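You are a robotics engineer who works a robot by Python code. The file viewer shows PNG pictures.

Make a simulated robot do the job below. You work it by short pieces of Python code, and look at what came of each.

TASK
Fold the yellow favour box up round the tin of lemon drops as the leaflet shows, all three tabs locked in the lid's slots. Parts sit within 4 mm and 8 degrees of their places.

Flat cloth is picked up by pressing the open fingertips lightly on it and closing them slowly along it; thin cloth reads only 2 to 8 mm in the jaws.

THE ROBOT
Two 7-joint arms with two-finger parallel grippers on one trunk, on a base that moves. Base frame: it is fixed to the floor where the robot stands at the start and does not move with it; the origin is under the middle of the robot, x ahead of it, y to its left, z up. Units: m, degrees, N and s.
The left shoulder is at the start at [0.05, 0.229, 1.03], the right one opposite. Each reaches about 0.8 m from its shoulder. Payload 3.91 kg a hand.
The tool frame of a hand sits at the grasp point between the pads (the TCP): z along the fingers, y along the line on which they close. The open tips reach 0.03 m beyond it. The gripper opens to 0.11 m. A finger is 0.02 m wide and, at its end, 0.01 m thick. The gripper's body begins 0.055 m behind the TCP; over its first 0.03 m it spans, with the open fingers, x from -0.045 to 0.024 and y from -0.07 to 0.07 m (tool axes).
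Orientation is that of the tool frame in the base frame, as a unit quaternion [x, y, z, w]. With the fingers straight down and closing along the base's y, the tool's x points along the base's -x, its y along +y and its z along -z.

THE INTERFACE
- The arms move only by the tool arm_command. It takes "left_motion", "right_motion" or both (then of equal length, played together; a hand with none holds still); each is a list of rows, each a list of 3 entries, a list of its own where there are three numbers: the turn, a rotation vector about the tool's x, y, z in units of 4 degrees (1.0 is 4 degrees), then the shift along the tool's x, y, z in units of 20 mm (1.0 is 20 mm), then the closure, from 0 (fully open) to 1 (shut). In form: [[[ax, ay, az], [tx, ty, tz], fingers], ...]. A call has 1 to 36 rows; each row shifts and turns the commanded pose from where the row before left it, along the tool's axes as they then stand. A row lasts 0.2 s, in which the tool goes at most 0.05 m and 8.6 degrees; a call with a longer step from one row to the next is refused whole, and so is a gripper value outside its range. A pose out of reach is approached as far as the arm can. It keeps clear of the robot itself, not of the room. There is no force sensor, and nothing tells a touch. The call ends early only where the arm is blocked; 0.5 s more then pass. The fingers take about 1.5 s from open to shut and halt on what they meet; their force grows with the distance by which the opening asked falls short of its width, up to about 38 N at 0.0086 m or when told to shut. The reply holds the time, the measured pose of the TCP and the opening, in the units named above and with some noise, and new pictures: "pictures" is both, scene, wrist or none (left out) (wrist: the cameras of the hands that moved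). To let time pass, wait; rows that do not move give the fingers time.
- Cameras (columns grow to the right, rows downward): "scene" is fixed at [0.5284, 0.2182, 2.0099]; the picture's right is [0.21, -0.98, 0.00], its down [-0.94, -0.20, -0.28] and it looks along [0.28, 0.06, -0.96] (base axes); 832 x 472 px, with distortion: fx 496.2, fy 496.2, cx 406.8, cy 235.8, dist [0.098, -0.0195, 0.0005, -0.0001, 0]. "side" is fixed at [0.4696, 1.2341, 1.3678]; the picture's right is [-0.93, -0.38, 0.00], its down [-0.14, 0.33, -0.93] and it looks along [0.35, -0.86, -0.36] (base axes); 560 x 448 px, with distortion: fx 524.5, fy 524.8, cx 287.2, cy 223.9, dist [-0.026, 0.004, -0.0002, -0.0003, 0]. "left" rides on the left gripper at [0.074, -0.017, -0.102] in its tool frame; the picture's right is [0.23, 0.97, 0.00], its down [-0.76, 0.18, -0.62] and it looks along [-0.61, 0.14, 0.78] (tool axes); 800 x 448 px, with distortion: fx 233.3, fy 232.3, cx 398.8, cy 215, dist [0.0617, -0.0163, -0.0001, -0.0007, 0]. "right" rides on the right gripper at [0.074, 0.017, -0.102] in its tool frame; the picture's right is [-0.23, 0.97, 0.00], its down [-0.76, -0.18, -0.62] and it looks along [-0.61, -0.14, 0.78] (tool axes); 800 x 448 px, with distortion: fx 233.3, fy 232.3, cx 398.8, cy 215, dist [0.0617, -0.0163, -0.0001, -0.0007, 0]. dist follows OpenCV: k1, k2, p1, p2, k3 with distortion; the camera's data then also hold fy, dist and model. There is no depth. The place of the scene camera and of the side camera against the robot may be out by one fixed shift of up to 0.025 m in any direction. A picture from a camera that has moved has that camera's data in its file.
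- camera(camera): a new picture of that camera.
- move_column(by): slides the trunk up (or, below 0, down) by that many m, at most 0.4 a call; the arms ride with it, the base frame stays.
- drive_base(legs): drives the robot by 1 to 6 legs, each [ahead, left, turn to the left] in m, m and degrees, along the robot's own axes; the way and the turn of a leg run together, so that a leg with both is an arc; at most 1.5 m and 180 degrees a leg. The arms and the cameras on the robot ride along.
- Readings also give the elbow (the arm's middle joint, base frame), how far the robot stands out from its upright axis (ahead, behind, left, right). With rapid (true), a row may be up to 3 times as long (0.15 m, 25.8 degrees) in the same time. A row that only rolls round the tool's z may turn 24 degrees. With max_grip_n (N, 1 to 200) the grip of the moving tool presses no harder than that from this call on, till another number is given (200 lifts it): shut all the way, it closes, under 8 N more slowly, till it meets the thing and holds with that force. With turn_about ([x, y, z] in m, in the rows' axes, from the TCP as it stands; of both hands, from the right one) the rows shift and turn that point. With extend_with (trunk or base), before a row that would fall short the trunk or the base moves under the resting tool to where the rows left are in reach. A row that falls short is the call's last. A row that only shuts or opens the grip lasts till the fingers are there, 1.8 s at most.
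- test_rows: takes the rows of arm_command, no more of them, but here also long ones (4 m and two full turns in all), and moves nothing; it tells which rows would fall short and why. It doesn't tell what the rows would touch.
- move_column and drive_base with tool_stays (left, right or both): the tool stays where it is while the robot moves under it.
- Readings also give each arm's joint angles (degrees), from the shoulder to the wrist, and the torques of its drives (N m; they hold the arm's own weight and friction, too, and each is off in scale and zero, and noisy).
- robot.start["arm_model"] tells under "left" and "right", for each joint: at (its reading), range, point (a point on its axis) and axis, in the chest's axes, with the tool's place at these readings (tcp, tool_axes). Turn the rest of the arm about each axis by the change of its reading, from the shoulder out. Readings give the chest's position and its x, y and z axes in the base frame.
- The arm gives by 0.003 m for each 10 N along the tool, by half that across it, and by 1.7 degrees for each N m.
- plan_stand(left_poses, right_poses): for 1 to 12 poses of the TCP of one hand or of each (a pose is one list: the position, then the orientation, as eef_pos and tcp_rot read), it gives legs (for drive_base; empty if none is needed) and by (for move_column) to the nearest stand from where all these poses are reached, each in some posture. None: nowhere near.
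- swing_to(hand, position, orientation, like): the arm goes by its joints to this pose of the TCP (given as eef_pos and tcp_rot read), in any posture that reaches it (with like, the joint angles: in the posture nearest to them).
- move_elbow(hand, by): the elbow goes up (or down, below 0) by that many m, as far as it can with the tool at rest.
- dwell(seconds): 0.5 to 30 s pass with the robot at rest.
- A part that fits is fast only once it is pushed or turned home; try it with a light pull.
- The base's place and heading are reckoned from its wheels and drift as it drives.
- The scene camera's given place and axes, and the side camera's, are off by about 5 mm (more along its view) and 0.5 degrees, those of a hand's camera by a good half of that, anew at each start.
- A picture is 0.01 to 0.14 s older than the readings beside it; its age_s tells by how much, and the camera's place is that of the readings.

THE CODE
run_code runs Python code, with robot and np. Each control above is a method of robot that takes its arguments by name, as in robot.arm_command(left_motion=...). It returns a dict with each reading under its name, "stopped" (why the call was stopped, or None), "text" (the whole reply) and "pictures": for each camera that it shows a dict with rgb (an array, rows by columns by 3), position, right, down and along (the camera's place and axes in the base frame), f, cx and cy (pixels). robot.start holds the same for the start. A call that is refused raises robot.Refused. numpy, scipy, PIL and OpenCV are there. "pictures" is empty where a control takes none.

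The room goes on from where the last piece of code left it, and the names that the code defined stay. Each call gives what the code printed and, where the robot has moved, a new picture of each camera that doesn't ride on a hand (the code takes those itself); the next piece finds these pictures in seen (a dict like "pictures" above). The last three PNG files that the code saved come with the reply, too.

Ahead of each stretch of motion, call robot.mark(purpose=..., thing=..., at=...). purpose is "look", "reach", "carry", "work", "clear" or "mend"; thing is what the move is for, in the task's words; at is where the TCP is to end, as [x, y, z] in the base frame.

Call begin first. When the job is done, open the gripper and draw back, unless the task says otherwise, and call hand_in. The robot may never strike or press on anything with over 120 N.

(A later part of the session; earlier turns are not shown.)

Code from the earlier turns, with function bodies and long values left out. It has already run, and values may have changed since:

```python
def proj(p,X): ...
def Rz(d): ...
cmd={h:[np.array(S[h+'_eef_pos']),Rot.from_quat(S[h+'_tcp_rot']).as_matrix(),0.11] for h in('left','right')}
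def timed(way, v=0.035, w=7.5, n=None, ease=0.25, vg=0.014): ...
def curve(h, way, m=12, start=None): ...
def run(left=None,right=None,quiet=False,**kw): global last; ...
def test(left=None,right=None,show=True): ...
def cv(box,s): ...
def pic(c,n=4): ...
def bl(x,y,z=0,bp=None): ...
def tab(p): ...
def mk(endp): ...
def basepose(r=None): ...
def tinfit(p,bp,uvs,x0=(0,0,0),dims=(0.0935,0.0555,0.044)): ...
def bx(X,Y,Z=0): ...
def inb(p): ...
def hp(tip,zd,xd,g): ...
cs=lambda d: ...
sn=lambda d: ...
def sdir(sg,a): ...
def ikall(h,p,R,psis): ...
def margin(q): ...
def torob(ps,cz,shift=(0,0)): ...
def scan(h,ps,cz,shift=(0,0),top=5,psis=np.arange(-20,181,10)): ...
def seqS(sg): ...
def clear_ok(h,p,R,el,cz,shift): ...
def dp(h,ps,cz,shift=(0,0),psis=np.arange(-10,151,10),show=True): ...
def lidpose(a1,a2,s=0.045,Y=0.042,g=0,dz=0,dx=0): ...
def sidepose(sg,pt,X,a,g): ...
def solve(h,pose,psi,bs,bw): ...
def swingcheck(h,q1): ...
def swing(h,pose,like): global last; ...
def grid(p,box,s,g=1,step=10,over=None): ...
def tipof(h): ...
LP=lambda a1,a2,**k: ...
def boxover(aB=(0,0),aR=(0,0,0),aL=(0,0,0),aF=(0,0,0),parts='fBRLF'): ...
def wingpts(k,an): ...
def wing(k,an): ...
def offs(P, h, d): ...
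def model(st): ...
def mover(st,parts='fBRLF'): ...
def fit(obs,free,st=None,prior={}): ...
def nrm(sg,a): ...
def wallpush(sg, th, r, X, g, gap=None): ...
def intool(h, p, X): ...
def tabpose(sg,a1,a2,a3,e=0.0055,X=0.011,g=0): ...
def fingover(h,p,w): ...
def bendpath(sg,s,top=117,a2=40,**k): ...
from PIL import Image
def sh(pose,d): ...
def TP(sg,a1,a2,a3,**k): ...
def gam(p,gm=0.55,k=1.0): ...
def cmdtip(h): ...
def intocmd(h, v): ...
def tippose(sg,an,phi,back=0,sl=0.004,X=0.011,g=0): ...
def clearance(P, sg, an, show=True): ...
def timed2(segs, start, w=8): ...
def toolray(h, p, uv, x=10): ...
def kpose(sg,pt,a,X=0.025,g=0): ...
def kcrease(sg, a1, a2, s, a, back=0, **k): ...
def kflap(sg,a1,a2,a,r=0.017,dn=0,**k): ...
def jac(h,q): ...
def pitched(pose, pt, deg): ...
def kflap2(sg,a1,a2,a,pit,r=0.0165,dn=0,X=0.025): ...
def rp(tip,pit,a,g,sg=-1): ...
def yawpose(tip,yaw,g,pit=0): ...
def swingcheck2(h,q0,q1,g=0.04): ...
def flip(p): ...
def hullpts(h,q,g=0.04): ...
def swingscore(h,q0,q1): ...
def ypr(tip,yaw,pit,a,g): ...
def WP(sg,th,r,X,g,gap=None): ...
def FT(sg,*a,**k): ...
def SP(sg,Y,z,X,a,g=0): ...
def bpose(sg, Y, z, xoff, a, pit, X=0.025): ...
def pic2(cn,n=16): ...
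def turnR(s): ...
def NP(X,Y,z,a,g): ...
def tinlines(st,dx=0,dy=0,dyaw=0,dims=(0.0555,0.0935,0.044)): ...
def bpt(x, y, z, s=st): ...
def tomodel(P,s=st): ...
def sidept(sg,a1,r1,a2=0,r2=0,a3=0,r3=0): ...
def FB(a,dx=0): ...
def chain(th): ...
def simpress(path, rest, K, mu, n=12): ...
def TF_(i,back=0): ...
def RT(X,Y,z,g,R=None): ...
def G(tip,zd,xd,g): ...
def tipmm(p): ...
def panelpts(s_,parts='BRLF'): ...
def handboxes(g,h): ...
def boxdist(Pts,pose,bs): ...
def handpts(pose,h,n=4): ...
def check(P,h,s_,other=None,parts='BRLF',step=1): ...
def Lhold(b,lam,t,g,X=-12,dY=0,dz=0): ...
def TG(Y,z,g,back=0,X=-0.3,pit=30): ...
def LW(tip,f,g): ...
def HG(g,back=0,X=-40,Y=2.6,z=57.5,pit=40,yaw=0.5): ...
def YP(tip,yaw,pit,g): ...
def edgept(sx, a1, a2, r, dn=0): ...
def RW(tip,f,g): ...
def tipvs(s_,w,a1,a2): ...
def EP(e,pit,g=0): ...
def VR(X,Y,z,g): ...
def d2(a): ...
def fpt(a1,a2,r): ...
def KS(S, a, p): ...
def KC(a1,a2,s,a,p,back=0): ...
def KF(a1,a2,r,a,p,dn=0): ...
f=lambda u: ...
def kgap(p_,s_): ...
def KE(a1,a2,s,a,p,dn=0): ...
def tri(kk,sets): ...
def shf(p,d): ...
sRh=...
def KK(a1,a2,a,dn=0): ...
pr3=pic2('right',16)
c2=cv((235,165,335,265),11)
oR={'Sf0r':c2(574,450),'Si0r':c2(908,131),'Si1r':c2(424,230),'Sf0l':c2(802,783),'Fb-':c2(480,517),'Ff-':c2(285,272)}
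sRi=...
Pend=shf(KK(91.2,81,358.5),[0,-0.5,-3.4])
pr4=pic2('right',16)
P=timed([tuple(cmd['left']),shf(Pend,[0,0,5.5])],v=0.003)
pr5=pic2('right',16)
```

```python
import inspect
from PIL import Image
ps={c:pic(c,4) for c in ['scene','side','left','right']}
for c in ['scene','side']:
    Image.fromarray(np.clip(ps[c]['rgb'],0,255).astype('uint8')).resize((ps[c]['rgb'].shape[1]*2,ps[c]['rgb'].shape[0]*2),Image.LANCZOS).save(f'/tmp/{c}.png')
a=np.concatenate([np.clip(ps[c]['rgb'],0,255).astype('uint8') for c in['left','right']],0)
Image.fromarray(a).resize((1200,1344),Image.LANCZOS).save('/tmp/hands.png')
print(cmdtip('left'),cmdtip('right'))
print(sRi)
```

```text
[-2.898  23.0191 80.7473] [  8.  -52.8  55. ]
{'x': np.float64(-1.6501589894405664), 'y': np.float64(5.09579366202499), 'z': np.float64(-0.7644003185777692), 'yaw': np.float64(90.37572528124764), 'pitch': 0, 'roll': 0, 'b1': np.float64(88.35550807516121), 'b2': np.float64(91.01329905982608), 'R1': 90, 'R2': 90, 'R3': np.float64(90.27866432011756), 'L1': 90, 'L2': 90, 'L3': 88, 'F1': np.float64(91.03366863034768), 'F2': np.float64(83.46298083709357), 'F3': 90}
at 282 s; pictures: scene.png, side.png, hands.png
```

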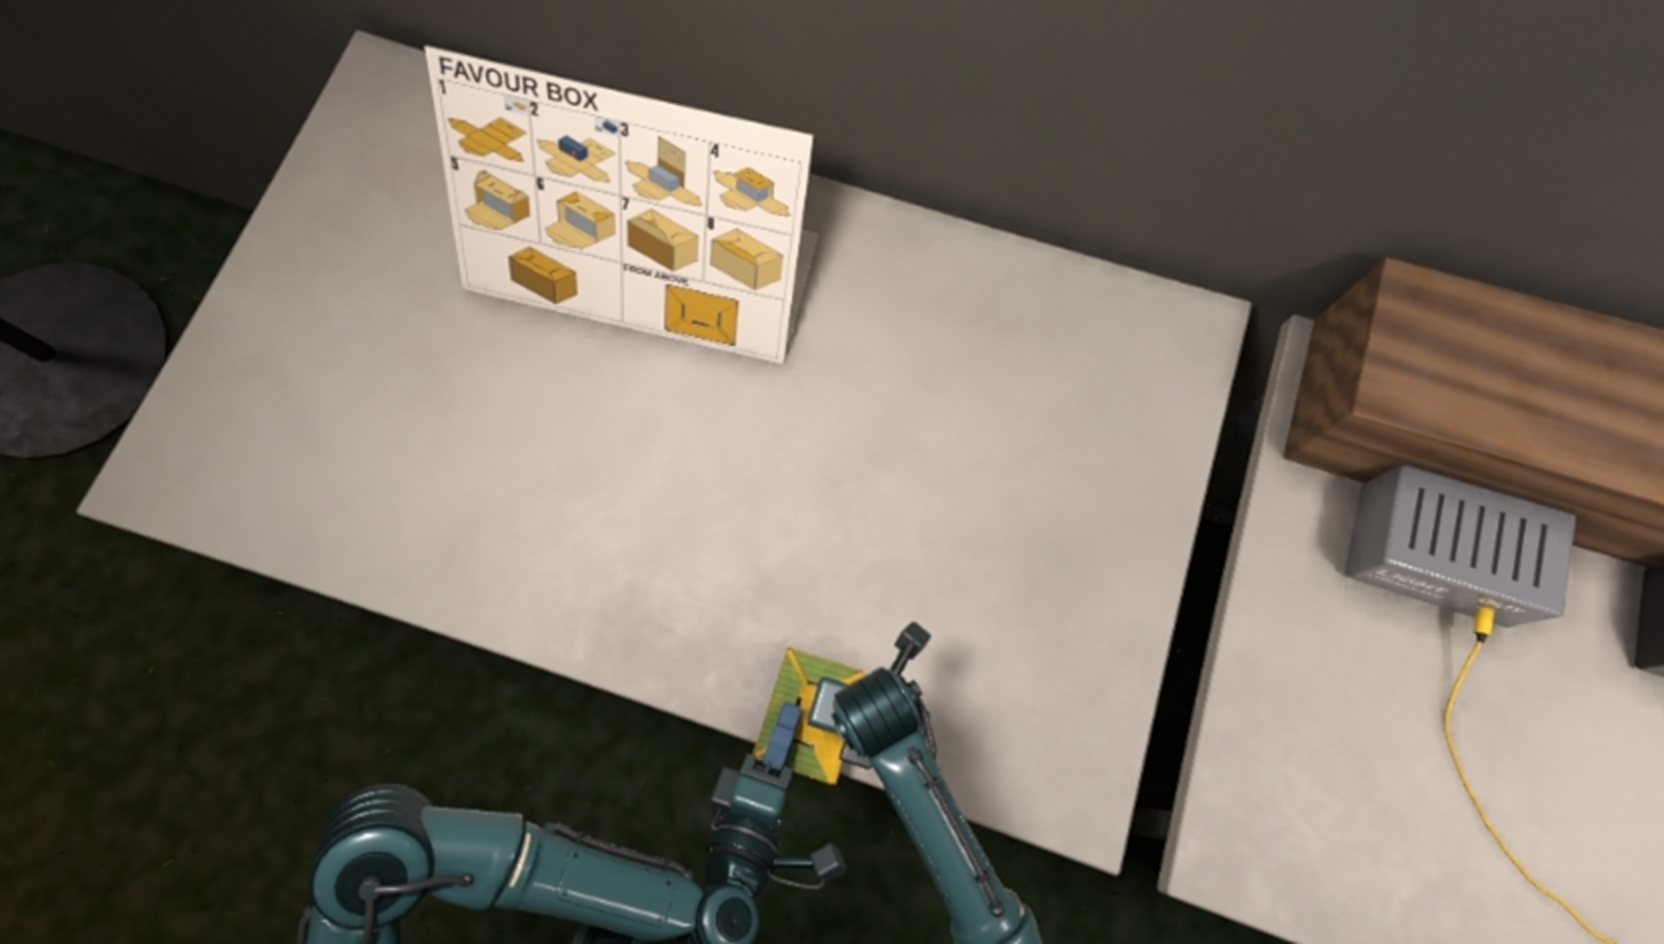

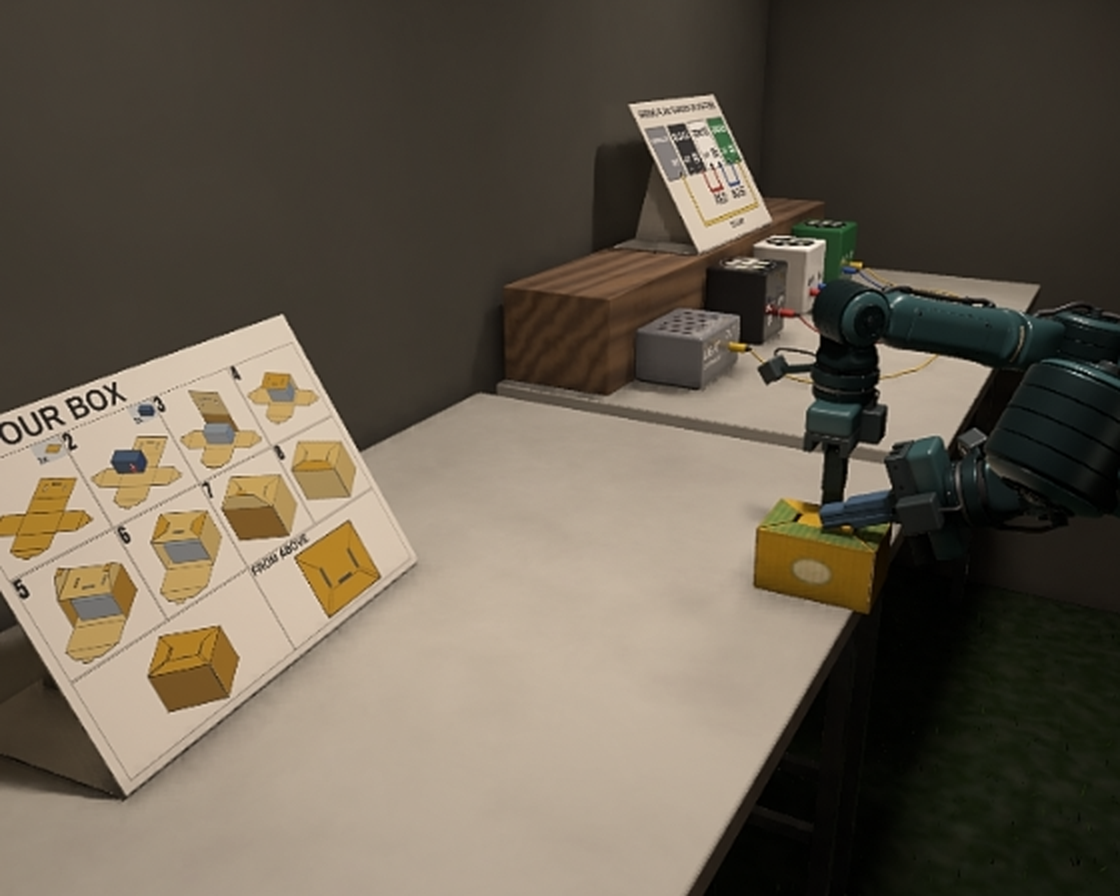

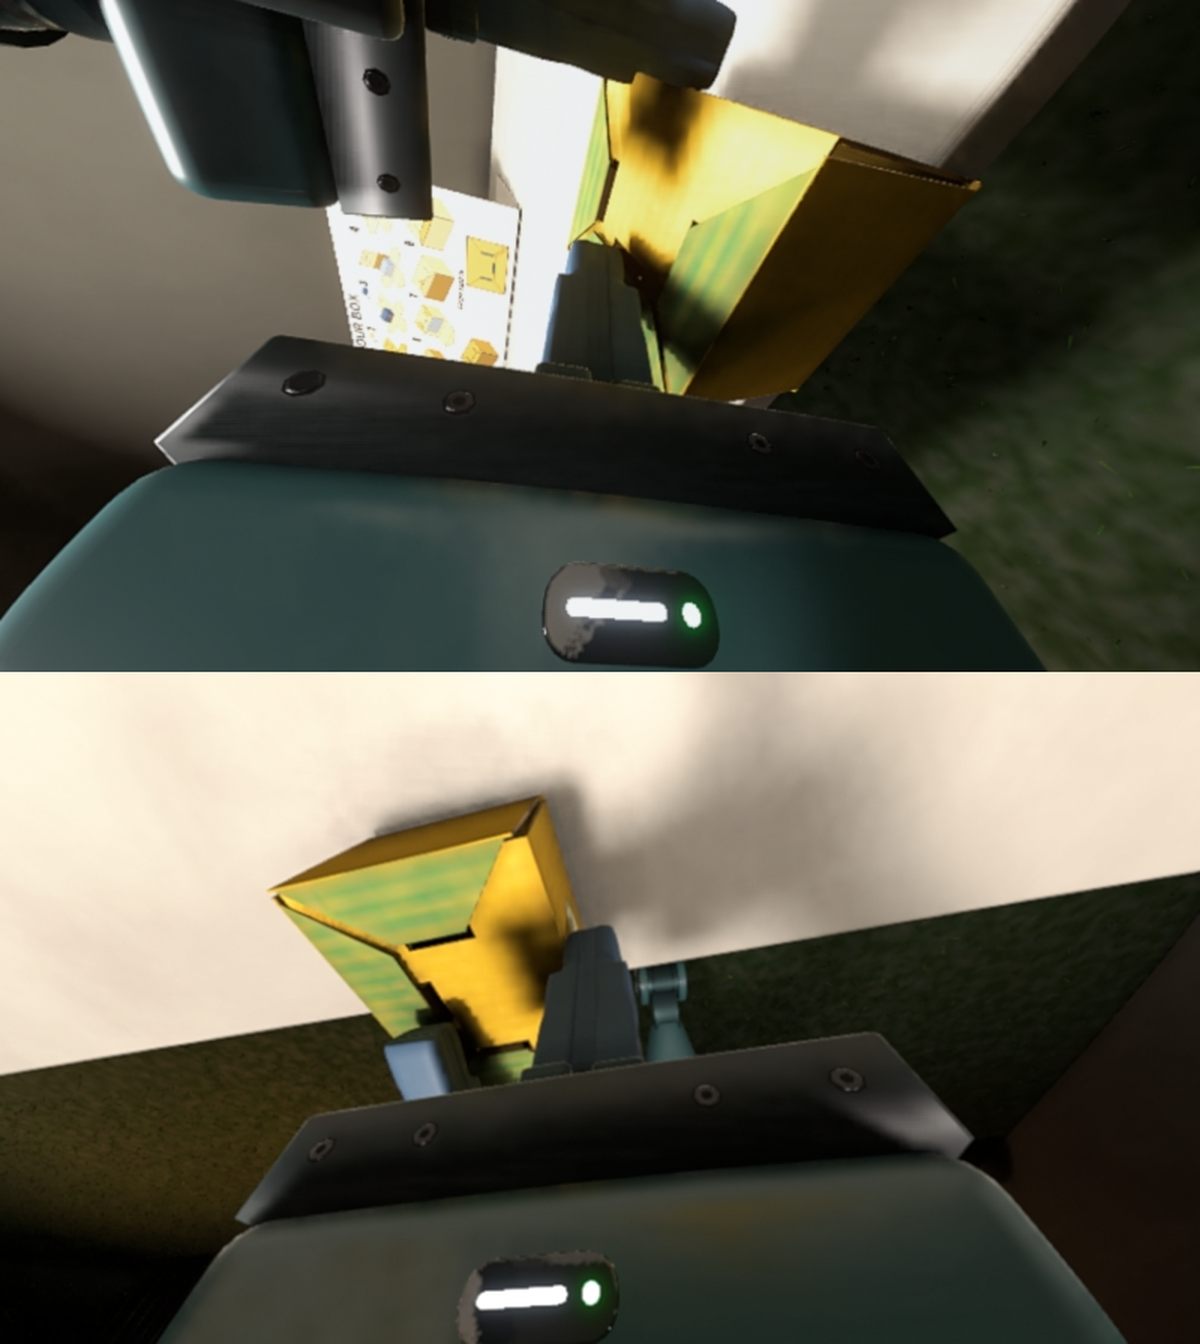

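```python
sNow=dict(sRi,F2=87,x=-2.5,y=5.3,yaw=90.5)
def PU(tip,pit,g=0): return G(tip,Rz(0.4)@np.array([cs(pit),0,-sn(pit)]),Rz(0.4)@np.array([0,-1,0.]),g)
for pit in (30,35,40):
    wl=[PU([-10,22,96],23),PU([-62,14,97],26),PU([-92,6,66],pit-3),PU([-84,4.8,12],pit)]
    PL=timed(curve('left',wl),v=0.028)
    wr=[VR(8,-60,68,0),VR(6,-72,105,0.01),VR(-5,-110,170,0.11)]
    PR=timed(curve('right',wr),v=0.028,n=len(PL))
    print(pit,len(PL))
    check(PL,'left',sNow,other=PR);check(PR,'right',sNow,other=PL)
    PP=timed([PL[-1],PU([-36,5.1,12],pit)],v=0.005)
    test(left=PL+PP,right=PR)
```

```text
30 9
left 10/35/t79/o17 21/49/t90/o22 22/73/t91/o44 23/97/t93/o67 26/109/t87/o92 24/105/t72/o112 22/90/t55/o122 18/78/t44/o121 16/74/t40/o122
right 20/98/t83/o17 44/123/t108/o22 53/133/t118/o44 62/142/t127/o67 71/152/t137/o92 80/161/t146/o112 89/170/t155/o122 97/179/t164/o121 106/188/t172/o122
every row is in reach
35 8
left 12/37/t81/o17 21/56/t90/o28 23/82/t91/o53 23/105/t91/o76 26/108/t80/o97 22/91/t60/o114 18/75/t45/o111 16/69/t39/o113
right 23/101/t86/o17 47/125/t111/o28 56/136/t121/o53 66/147/t132/o76 76/157/t142/o97 86/168/t153/o114 96/178/t163/o111 106/188/t172/o113
every row is in reach
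40 8
left 12/37/t81/o17 21/55/t90/o28 23/82/t91/o52 24/106/t92/o73 25/107/t80/o88 22/87/t60/o105 17/70/t44/o102 15/64/t38/o104
right 23/101/t86/o17 47/125/t111/o28 56/136/t121/o52 66/147/t132/o73 76/157/t142/o88 86/168/t153/o105 96/178/t163/o102 106/188/t172/o104
every row is in reach
at 282 s; pictures: scene, side
```

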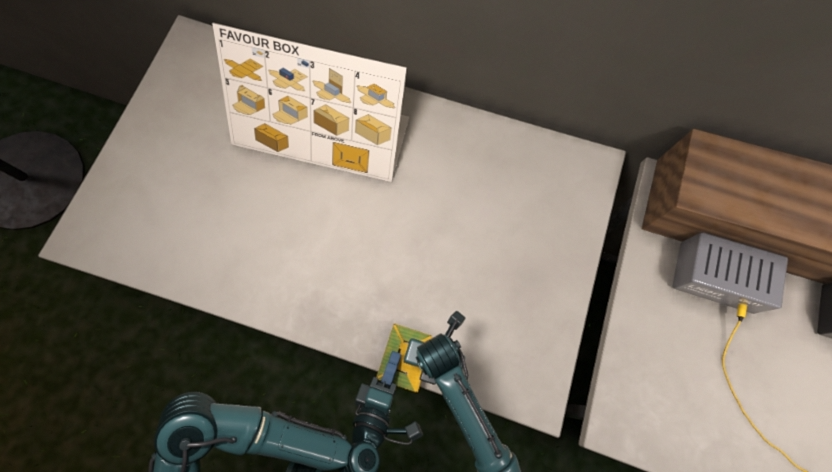

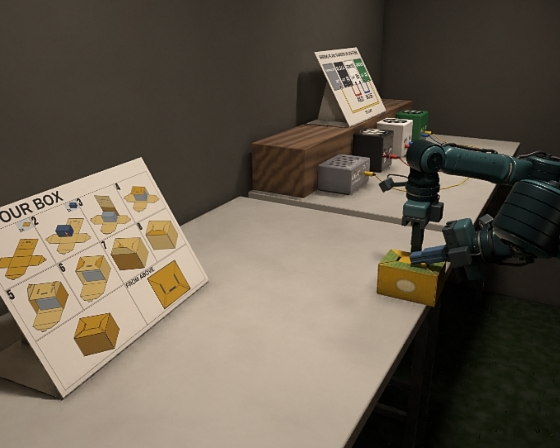

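```python
pit=32
wl=[PU([-10,22,96],23),PU([-62,14,97],26),PU([-92,6,66],pit-3),PU([-82,4.8,12],pit)]
PL=timed(curve('left',wl),v=0.022,n=13)
wr=[VR(8,-60,68,0),VR(7,-72,105,0.0),VR(0,-115,170,0.11)]
PR=timed(curve('right',wr),v=0.02,n=13)
check(PL,'left',sNow,other=PR);check(PR,'right',sNow,other=PL)
r=test(left=PL,right=PR)
if 'every row is in reach' in r['text']:
    robot.mark(purpose='clear',thing='favour box (hands off the locked front tab)',at=[float(v) for v in PL[-1][0]])
    run(left=PL,right=PR)
    ps={c:pic(c,6) for c in ['scene','side','left','right']}
    a=np.concatenate([np.clip(ps[c]['rgb'],0,255).astype('uint8') for c in['left','right']],0)
    Image.fromarray(a).resize((1200,1344),Image.LANCZOS).save('/tmp/hands.png')
    grid(ps['scene'],(360,305,450,405),10).save('/tmp/a.png')
    grid(ps['side'],(360,230,470,320),10).save('/tmp/b.png')
```

```text
left 8/34/t77/o16 17/41/t86/o18 21/56/t90/o29 22/72/t91/o44 23/87/t91/o59 23/101/t93/o73 25/108/t89/o87 27/110/t82/o102 24/103/t71/o114 23/93/t59/o123 19/81/t48/o122 15/73/t40/o122 14/70/t38/o122
right 4/75/t61/o14 11/87/t72/o17 28/105/t90/o29 46/123/t108/o44 53/132/t117/o59 61/140/t126/o73 69/149/t134/o87 77/157/t143/o102 85/166/t151/o114 93/174/t159/o123 100/182/t166/o122 105/187/t171/o122 106/188/t172/o122
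every row is in reach
t 285.4 rows 13 chest [0.0532, 0.3313, 1.0302]
left p [0.4974 0.2499 0.8779] dev mm [-0.5 -1.4 -0.9] deg [-0.1 -0.2 -0.1] grip 0.0001 
   q [109.5, 1.4, -115.6, 115.1, -135.6, 87.3, 34.4] tq [11.22, 2.6, 5.55, -1.42, -0.72, 0.43, -0.02] elb [0.4193, 0.5163, 1.1261]
right p [0.5904 0.1205 1.0495] dev mm [-0.3 -0.9 -0.5] deg [ 0.3 -0.1  0.1] grip 0.1099 
   q [110.9, 20.6, -86.6, 57.6, 101.5, -109.2, -140.9] tq [15.6, -0.29, 4.5, 0.27, 0.06, -0.06, 0.06] elb [0.3457, -0.0203, 1.1366]
at 285 s; pictures: scene, side, hands.png, a.png, b.png
```

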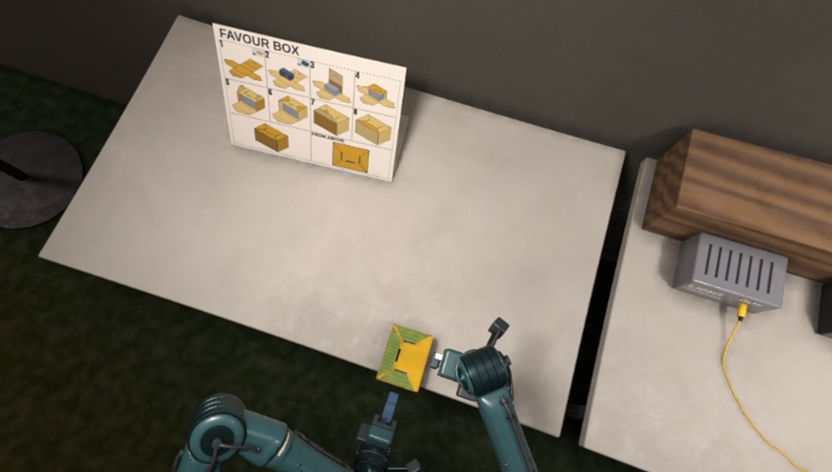

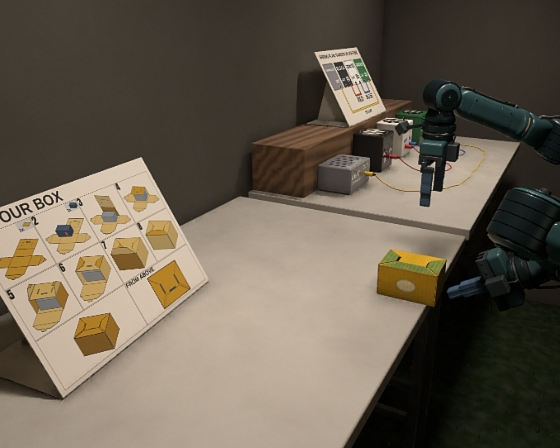

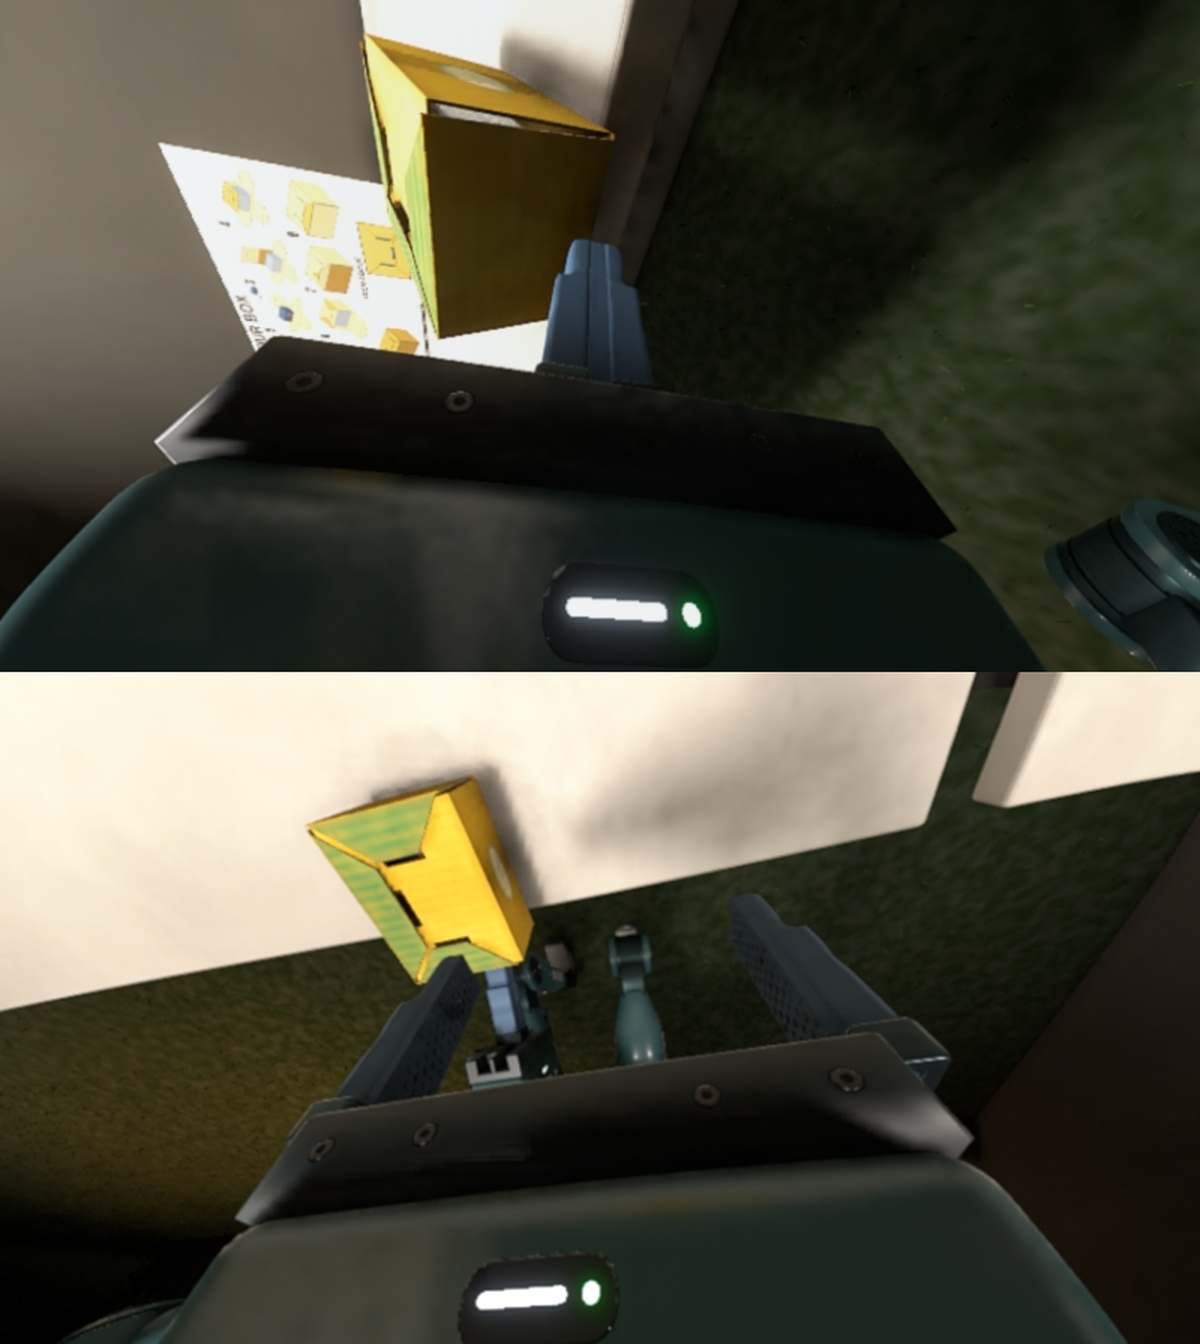

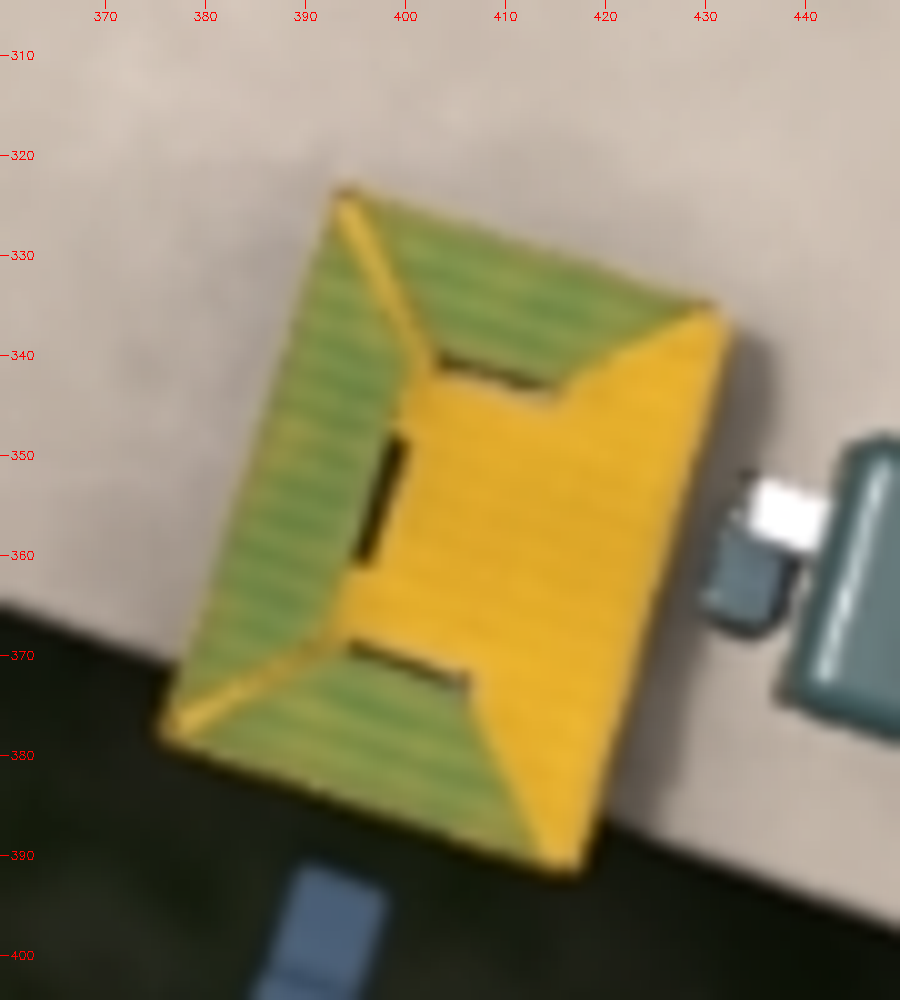

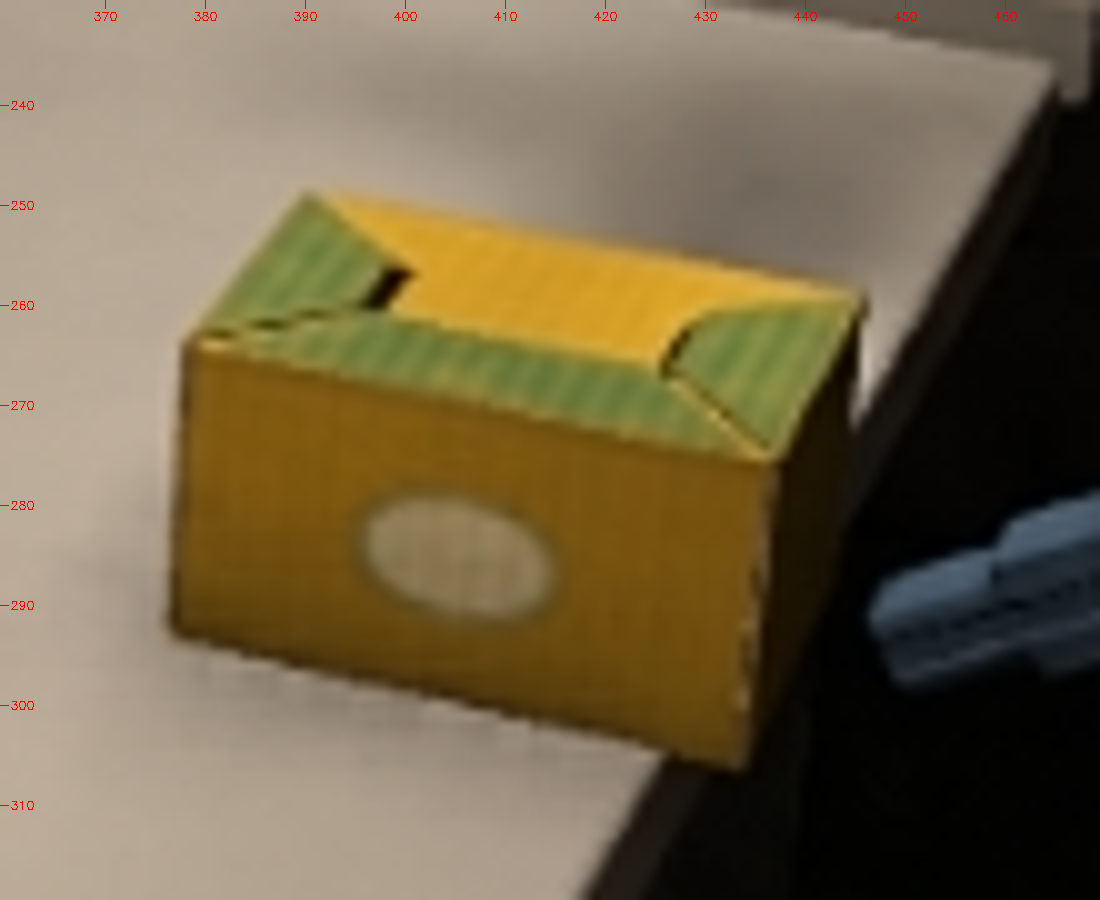

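```python
pR=pic2('right',12);pL=pic2('left',12)
grid(gam(pR,0.8),(195,60,365,220),7).save('/tmp/a.png')
grid(gam(pR,0.8),(195,60,365,220),7,over=mover(sNow)).save('/tmp/b.png')
i1=np.array(grid(gam(pL,0.7),(230,15,420,240),4));i2=np.array(grid(gam(pL,0.7),(230,15,420,240),4,over=mover(sNow)))
Image.fromarray(np.concatenate([i1,i2],1)).save('/tmp/c.png')
```

```text
at 285 s; pictures: a.png, b.png, c.png
```

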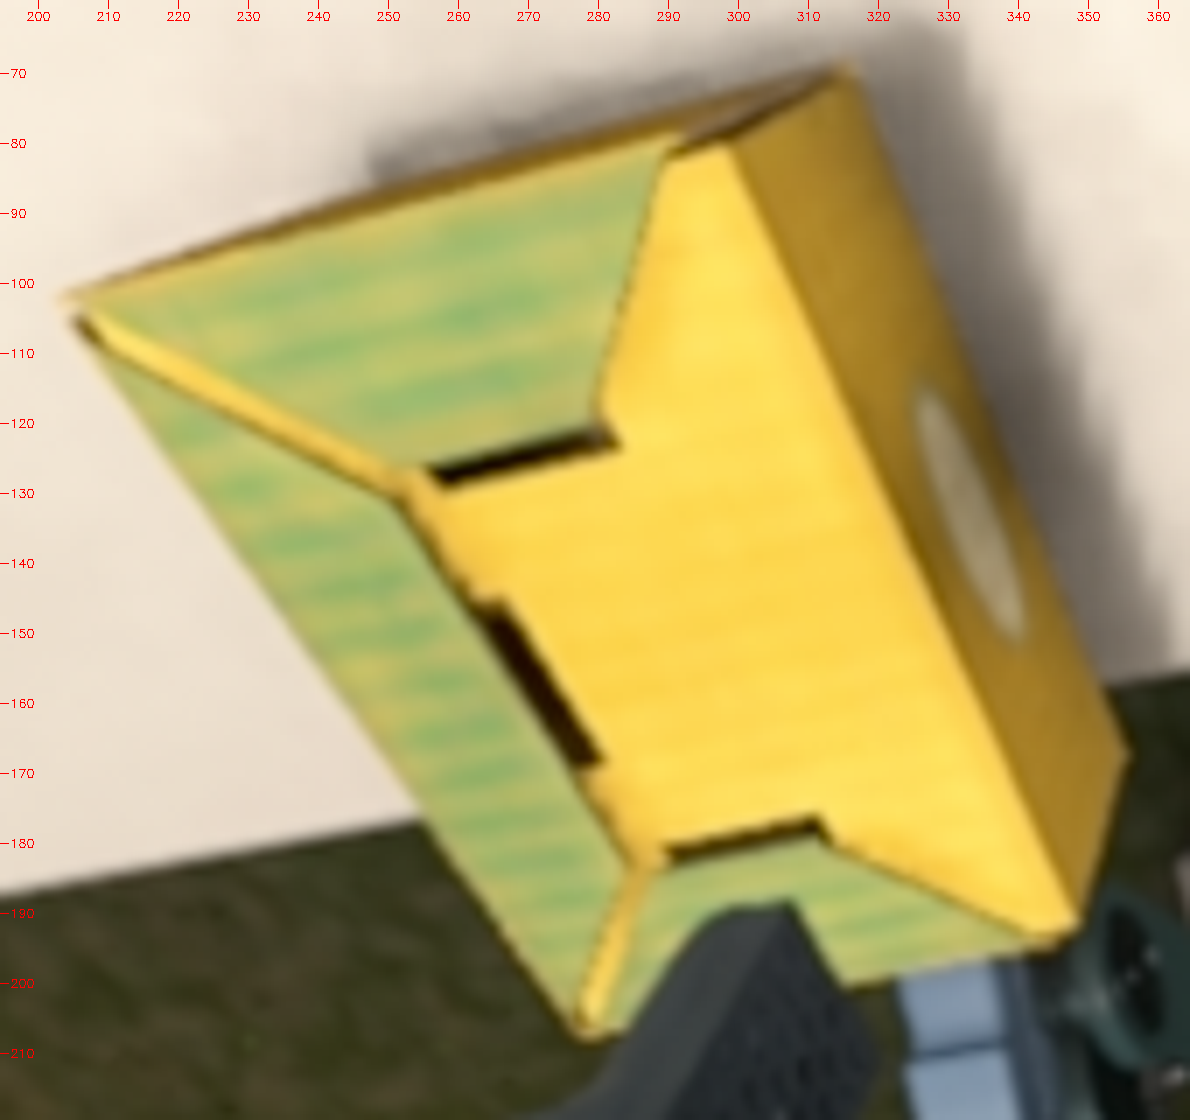

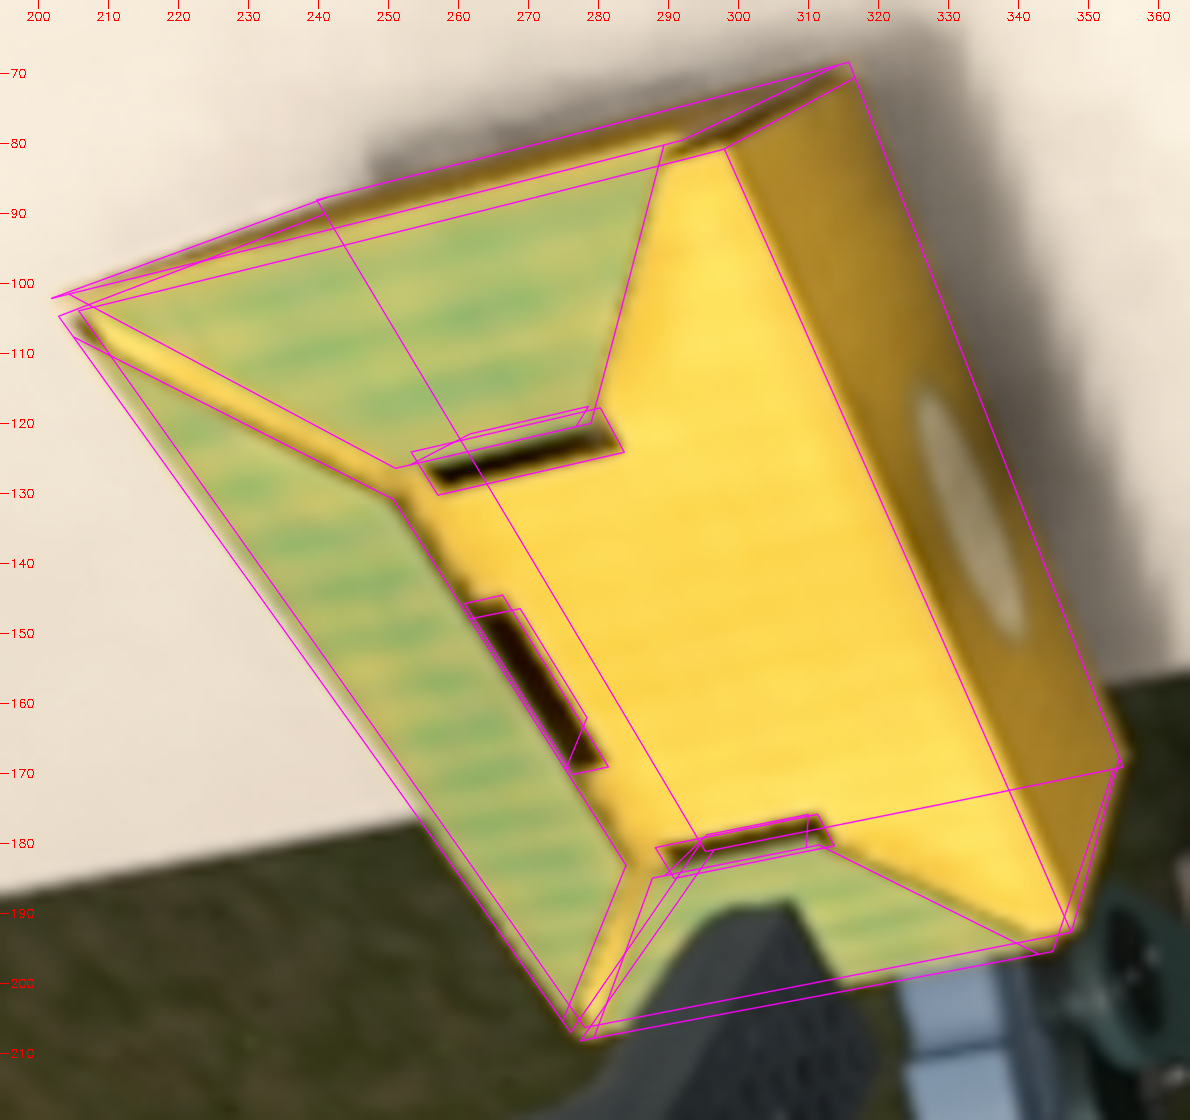

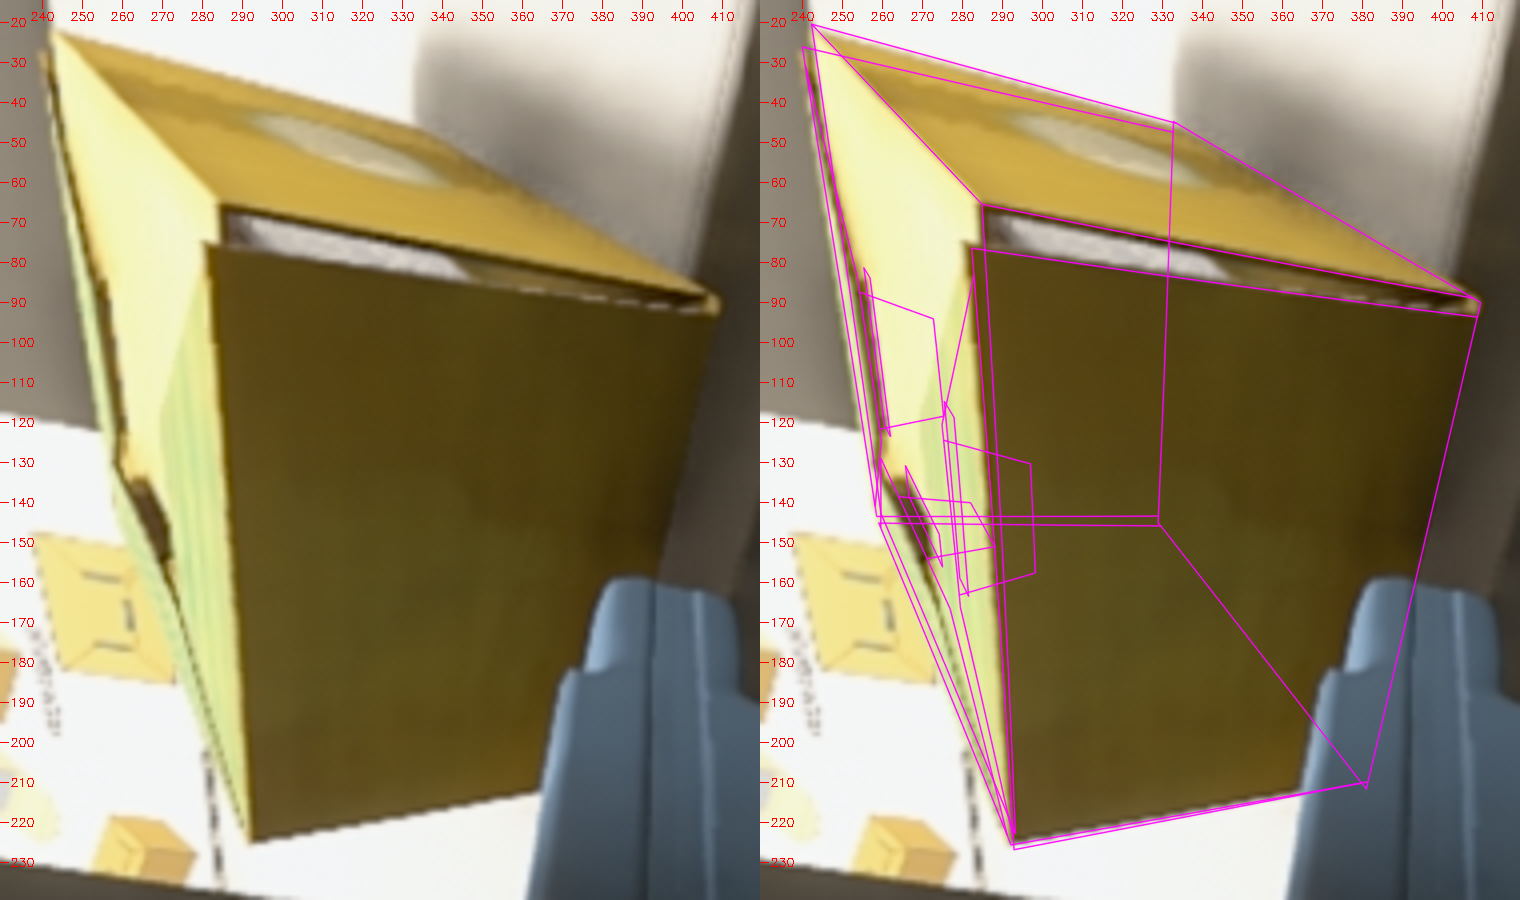

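```python
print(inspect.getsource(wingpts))
D=model(sNow)
pS=pic2('side',16);pC=pic2('scene',16)
for nm,p in(('L',pL),('R',pR),('S',pS)):
    print(nm,{k:tuple(proj(p,[v])[0].round(1).tolist()) for k,v in D.items() if k[1:] in('w+','w-','r+','r-','f+','f-','h+','h-') or k[0]=='B' or k[0]=='S'})
i1=np.array(grid(gam(pL,1.3),(235,15,300,125),10,step=5));i2=np.array(grid(gam(pL,1.3),(245,115,310,225),10,step=5))
Image.fromarray(np.concatenate([i1,i2],1)).save('/tmp/a.png')
grid(pS,(372,243,452,283),18,step=5).save('/tmp/b.png')
grid(pS,(372,243,452,283),18,step=5,over=mover(sNow)).save('/tmp/c.png')
```

```text
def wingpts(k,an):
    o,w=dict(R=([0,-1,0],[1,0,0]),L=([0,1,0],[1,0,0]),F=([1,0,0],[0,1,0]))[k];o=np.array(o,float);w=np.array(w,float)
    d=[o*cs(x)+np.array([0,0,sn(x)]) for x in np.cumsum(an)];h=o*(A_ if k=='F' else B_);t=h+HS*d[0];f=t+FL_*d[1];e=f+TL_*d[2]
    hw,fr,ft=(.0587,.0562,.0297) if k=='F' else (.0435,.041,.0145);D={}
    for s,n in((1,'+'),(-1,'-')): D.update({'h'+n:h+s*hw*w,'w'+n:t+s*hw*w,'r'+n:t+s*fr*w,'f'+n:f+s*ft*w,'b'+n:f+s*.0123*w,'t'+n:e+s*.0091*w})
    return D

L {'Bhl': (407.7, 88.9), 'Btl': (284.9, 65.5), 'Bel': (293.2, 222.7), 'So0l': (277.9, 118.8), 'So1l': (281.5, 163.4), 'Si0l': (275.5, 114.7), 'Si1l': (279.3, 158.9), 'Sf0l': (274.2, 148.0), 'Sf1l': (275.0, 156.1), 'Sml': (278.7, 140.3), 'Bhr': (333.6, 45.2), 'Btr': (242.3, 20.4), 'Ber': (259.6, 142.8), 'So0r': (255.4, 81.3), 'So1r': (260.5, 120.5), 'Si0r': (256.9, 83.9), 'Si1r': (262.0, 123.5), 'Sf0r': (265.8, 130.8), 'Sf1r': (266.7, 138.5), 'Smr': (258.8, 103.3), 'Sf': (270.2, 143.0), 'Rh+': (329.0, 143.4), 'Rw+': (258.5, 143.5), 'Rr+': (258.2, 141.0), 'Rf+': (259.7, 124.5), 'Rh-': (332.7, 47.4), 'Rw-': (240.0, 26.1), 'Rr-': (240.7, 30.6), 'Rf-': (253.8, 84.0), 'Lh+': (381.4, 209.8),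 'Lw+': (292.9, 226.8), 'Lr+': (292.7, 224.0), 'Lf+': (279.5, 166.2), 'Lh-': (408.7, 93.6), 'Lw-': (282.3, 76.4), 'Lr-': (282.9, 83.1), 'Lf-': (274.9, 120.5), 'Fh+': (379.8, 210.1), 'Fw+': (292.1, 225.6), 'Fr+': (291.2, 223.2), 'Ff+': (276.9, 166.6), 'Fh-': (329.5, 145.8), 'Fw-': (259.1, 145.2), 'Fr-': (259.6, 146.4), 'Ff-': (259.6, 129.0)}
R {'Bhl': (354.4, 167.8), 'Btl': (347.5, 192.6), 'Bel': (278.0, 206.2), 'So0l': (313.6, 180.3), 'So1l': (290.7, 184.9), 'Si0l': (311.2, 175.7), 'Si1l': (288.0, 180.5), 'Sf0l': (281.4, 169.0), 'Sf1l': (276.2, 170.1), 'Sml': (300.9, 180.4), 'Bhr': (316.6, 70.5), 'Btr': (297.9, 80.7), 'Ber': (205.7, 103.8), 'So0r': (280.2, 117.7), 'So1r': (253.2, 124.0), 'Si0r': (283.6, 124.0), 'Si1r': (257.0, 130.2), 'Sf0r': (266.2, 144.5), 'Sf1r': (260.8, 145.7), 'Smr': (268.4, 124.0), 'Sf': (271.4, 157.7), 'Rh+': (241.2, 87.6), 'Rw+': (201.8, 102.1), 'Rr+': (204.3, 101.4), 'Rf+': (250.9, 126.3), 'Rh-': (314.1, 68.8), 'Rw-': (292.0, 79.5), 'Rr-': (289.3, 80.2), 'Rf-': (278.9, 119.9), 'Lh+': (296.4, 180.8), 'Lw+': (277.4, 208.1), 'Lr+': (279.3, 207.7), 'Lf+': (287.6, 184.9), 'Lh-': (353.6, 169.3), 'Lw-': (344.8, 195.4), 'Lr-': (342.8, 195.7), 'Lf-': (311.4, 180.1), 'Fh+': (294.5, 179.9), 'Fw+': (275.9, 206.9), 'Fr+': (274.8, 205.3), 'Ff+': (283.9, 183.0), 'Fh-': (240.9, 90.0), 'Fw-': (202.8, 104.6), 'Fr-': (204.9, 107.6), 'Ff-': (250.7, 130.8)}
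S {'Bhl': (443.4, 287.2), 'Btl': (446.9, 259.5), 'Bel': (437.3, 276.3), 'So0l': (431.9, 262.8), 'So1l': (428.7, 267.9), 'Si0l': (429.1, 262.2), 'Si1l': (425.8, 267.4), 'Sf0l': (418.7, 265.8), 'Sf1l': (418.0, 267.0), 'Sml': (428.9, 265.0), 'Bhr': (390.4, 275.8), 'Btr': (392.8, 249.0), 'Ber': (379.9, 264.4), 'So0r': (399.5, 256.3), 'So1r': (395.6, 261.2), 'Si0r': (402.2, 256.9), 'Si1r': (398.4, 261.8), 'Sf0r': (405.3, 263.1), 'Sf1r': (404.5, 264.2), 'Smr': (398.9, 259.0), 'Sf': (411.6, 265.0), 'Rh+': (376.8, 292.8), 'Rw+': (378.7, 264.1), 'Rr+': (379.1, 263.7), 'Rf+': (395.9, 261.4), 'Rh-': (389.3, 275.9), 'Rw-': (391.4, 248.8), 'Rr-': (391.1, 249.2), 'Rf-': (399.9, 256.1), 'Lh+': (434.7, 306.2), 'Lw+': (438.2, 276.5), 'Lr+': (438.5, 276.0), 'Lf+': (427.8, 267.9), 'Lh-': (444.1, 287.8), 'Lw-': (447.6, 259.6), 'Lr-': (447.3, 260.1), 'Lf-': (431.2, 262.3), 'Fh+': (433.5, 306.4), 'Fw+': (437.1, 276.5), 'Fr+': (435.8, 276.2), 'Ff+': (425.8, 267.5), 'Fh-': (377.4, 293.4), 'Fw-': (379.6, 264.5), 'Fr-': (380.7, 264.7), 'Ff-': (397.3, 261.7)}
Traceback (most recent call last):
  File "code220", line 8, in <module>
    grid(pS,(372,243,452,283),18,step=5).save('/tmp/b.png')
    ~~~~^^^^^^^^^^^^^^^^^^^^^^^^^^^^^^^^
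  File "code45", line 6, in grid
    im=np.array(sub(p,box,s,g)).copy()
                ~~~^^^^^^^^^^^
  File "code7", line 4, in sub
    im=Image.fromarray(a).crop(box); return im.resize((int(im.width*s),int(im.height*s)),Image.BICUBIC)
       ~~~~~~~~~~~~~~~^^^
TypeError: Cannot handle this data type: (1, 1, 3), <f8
at 285 s; pictures: a.png
```

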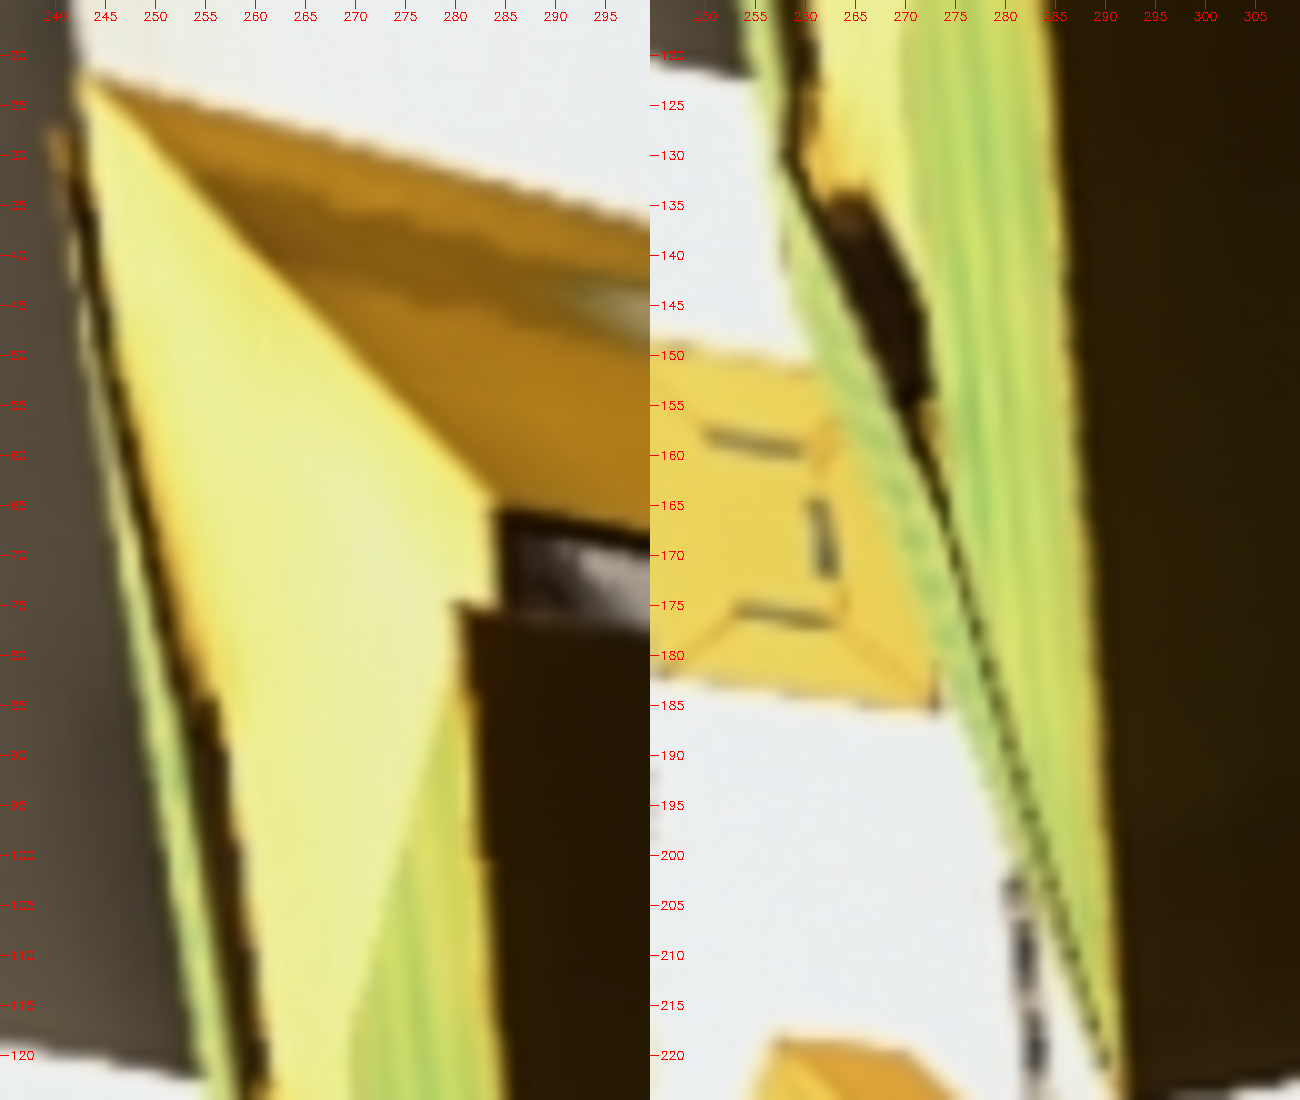

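```python
oL={'Lw-':(280.3,75.2),'Lf-':(270.2,118.7),'Lf+':(274.8,165),'Lw+':(291.8,225.3),'Btl':(284.3,65.5),'Btr':(242.6,22),'Rw-':(239.7,27.6),'Ff-':(258.3,130.2),'Rf-':(252.8,84.5),'Lh-':(408.5,92.5),'Bhr':(333.5,46.5),'Sf0r':(266,133.8)}
c=cv((195,60,365,220),7)
oR={'Rw+':c(60,297),'Rf+':c(398,472),'Rf-':c(592,424),'Rw-':c(684,136),'Btr':c(724,146),'Btl':c(1078,922),'Ff-':c(397,500),'Ff+':c(630,864),'Lf-':c(826,843),'Lf+':c(655,873),'Lw+':c(585,1040),'Bhl':c(1128,752),'Bhr':c(858,72),'Si0r':c(622,447),'Si1r':c(440,492),'Sf0r':c(500,597),'Sf0l':c(606,763),'Si0l':c(818,815)}
sE=fit([(pL,oL),(pR,oR)],['x','y','z','yaw','b1','b2','R1','R2','L1','L2','F1','F2'],st=sNow,prior={'F1':(91,1.5)})
print('abs flap',[round(sE[k+'1']+sE[k+'2'],1) for k in 'RLF'],'lid',sE['b1']+sE['b2'])
grid(gam(pS,1.0),(372,243,452,283),18,step=5).save('/tmp/b.png')
grid(gam(pS,1.0),(372,243,452,283),18,step=5,over=mover(sE)).save('/tmp/c.png')
```

```text
rms 0.72 x=-2.7±0.2 y=5.1±0.1 z=-0.7±0.1 yaw=90.9±0.1 b1=88.9±0.2 b2=90.9±0.4 R1=90.1±0.3 R2=89.1±0.9 L1=90.9±0.3 L2=84.9±0.7 F1=91.0±0.4 F2=86.1±1.1
abs flap [np.float64(179.2), np.float64(175.8), np.float64(177.1)] lid 179.84055948581866
at 285 s; pictures: b.png, c.png
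```

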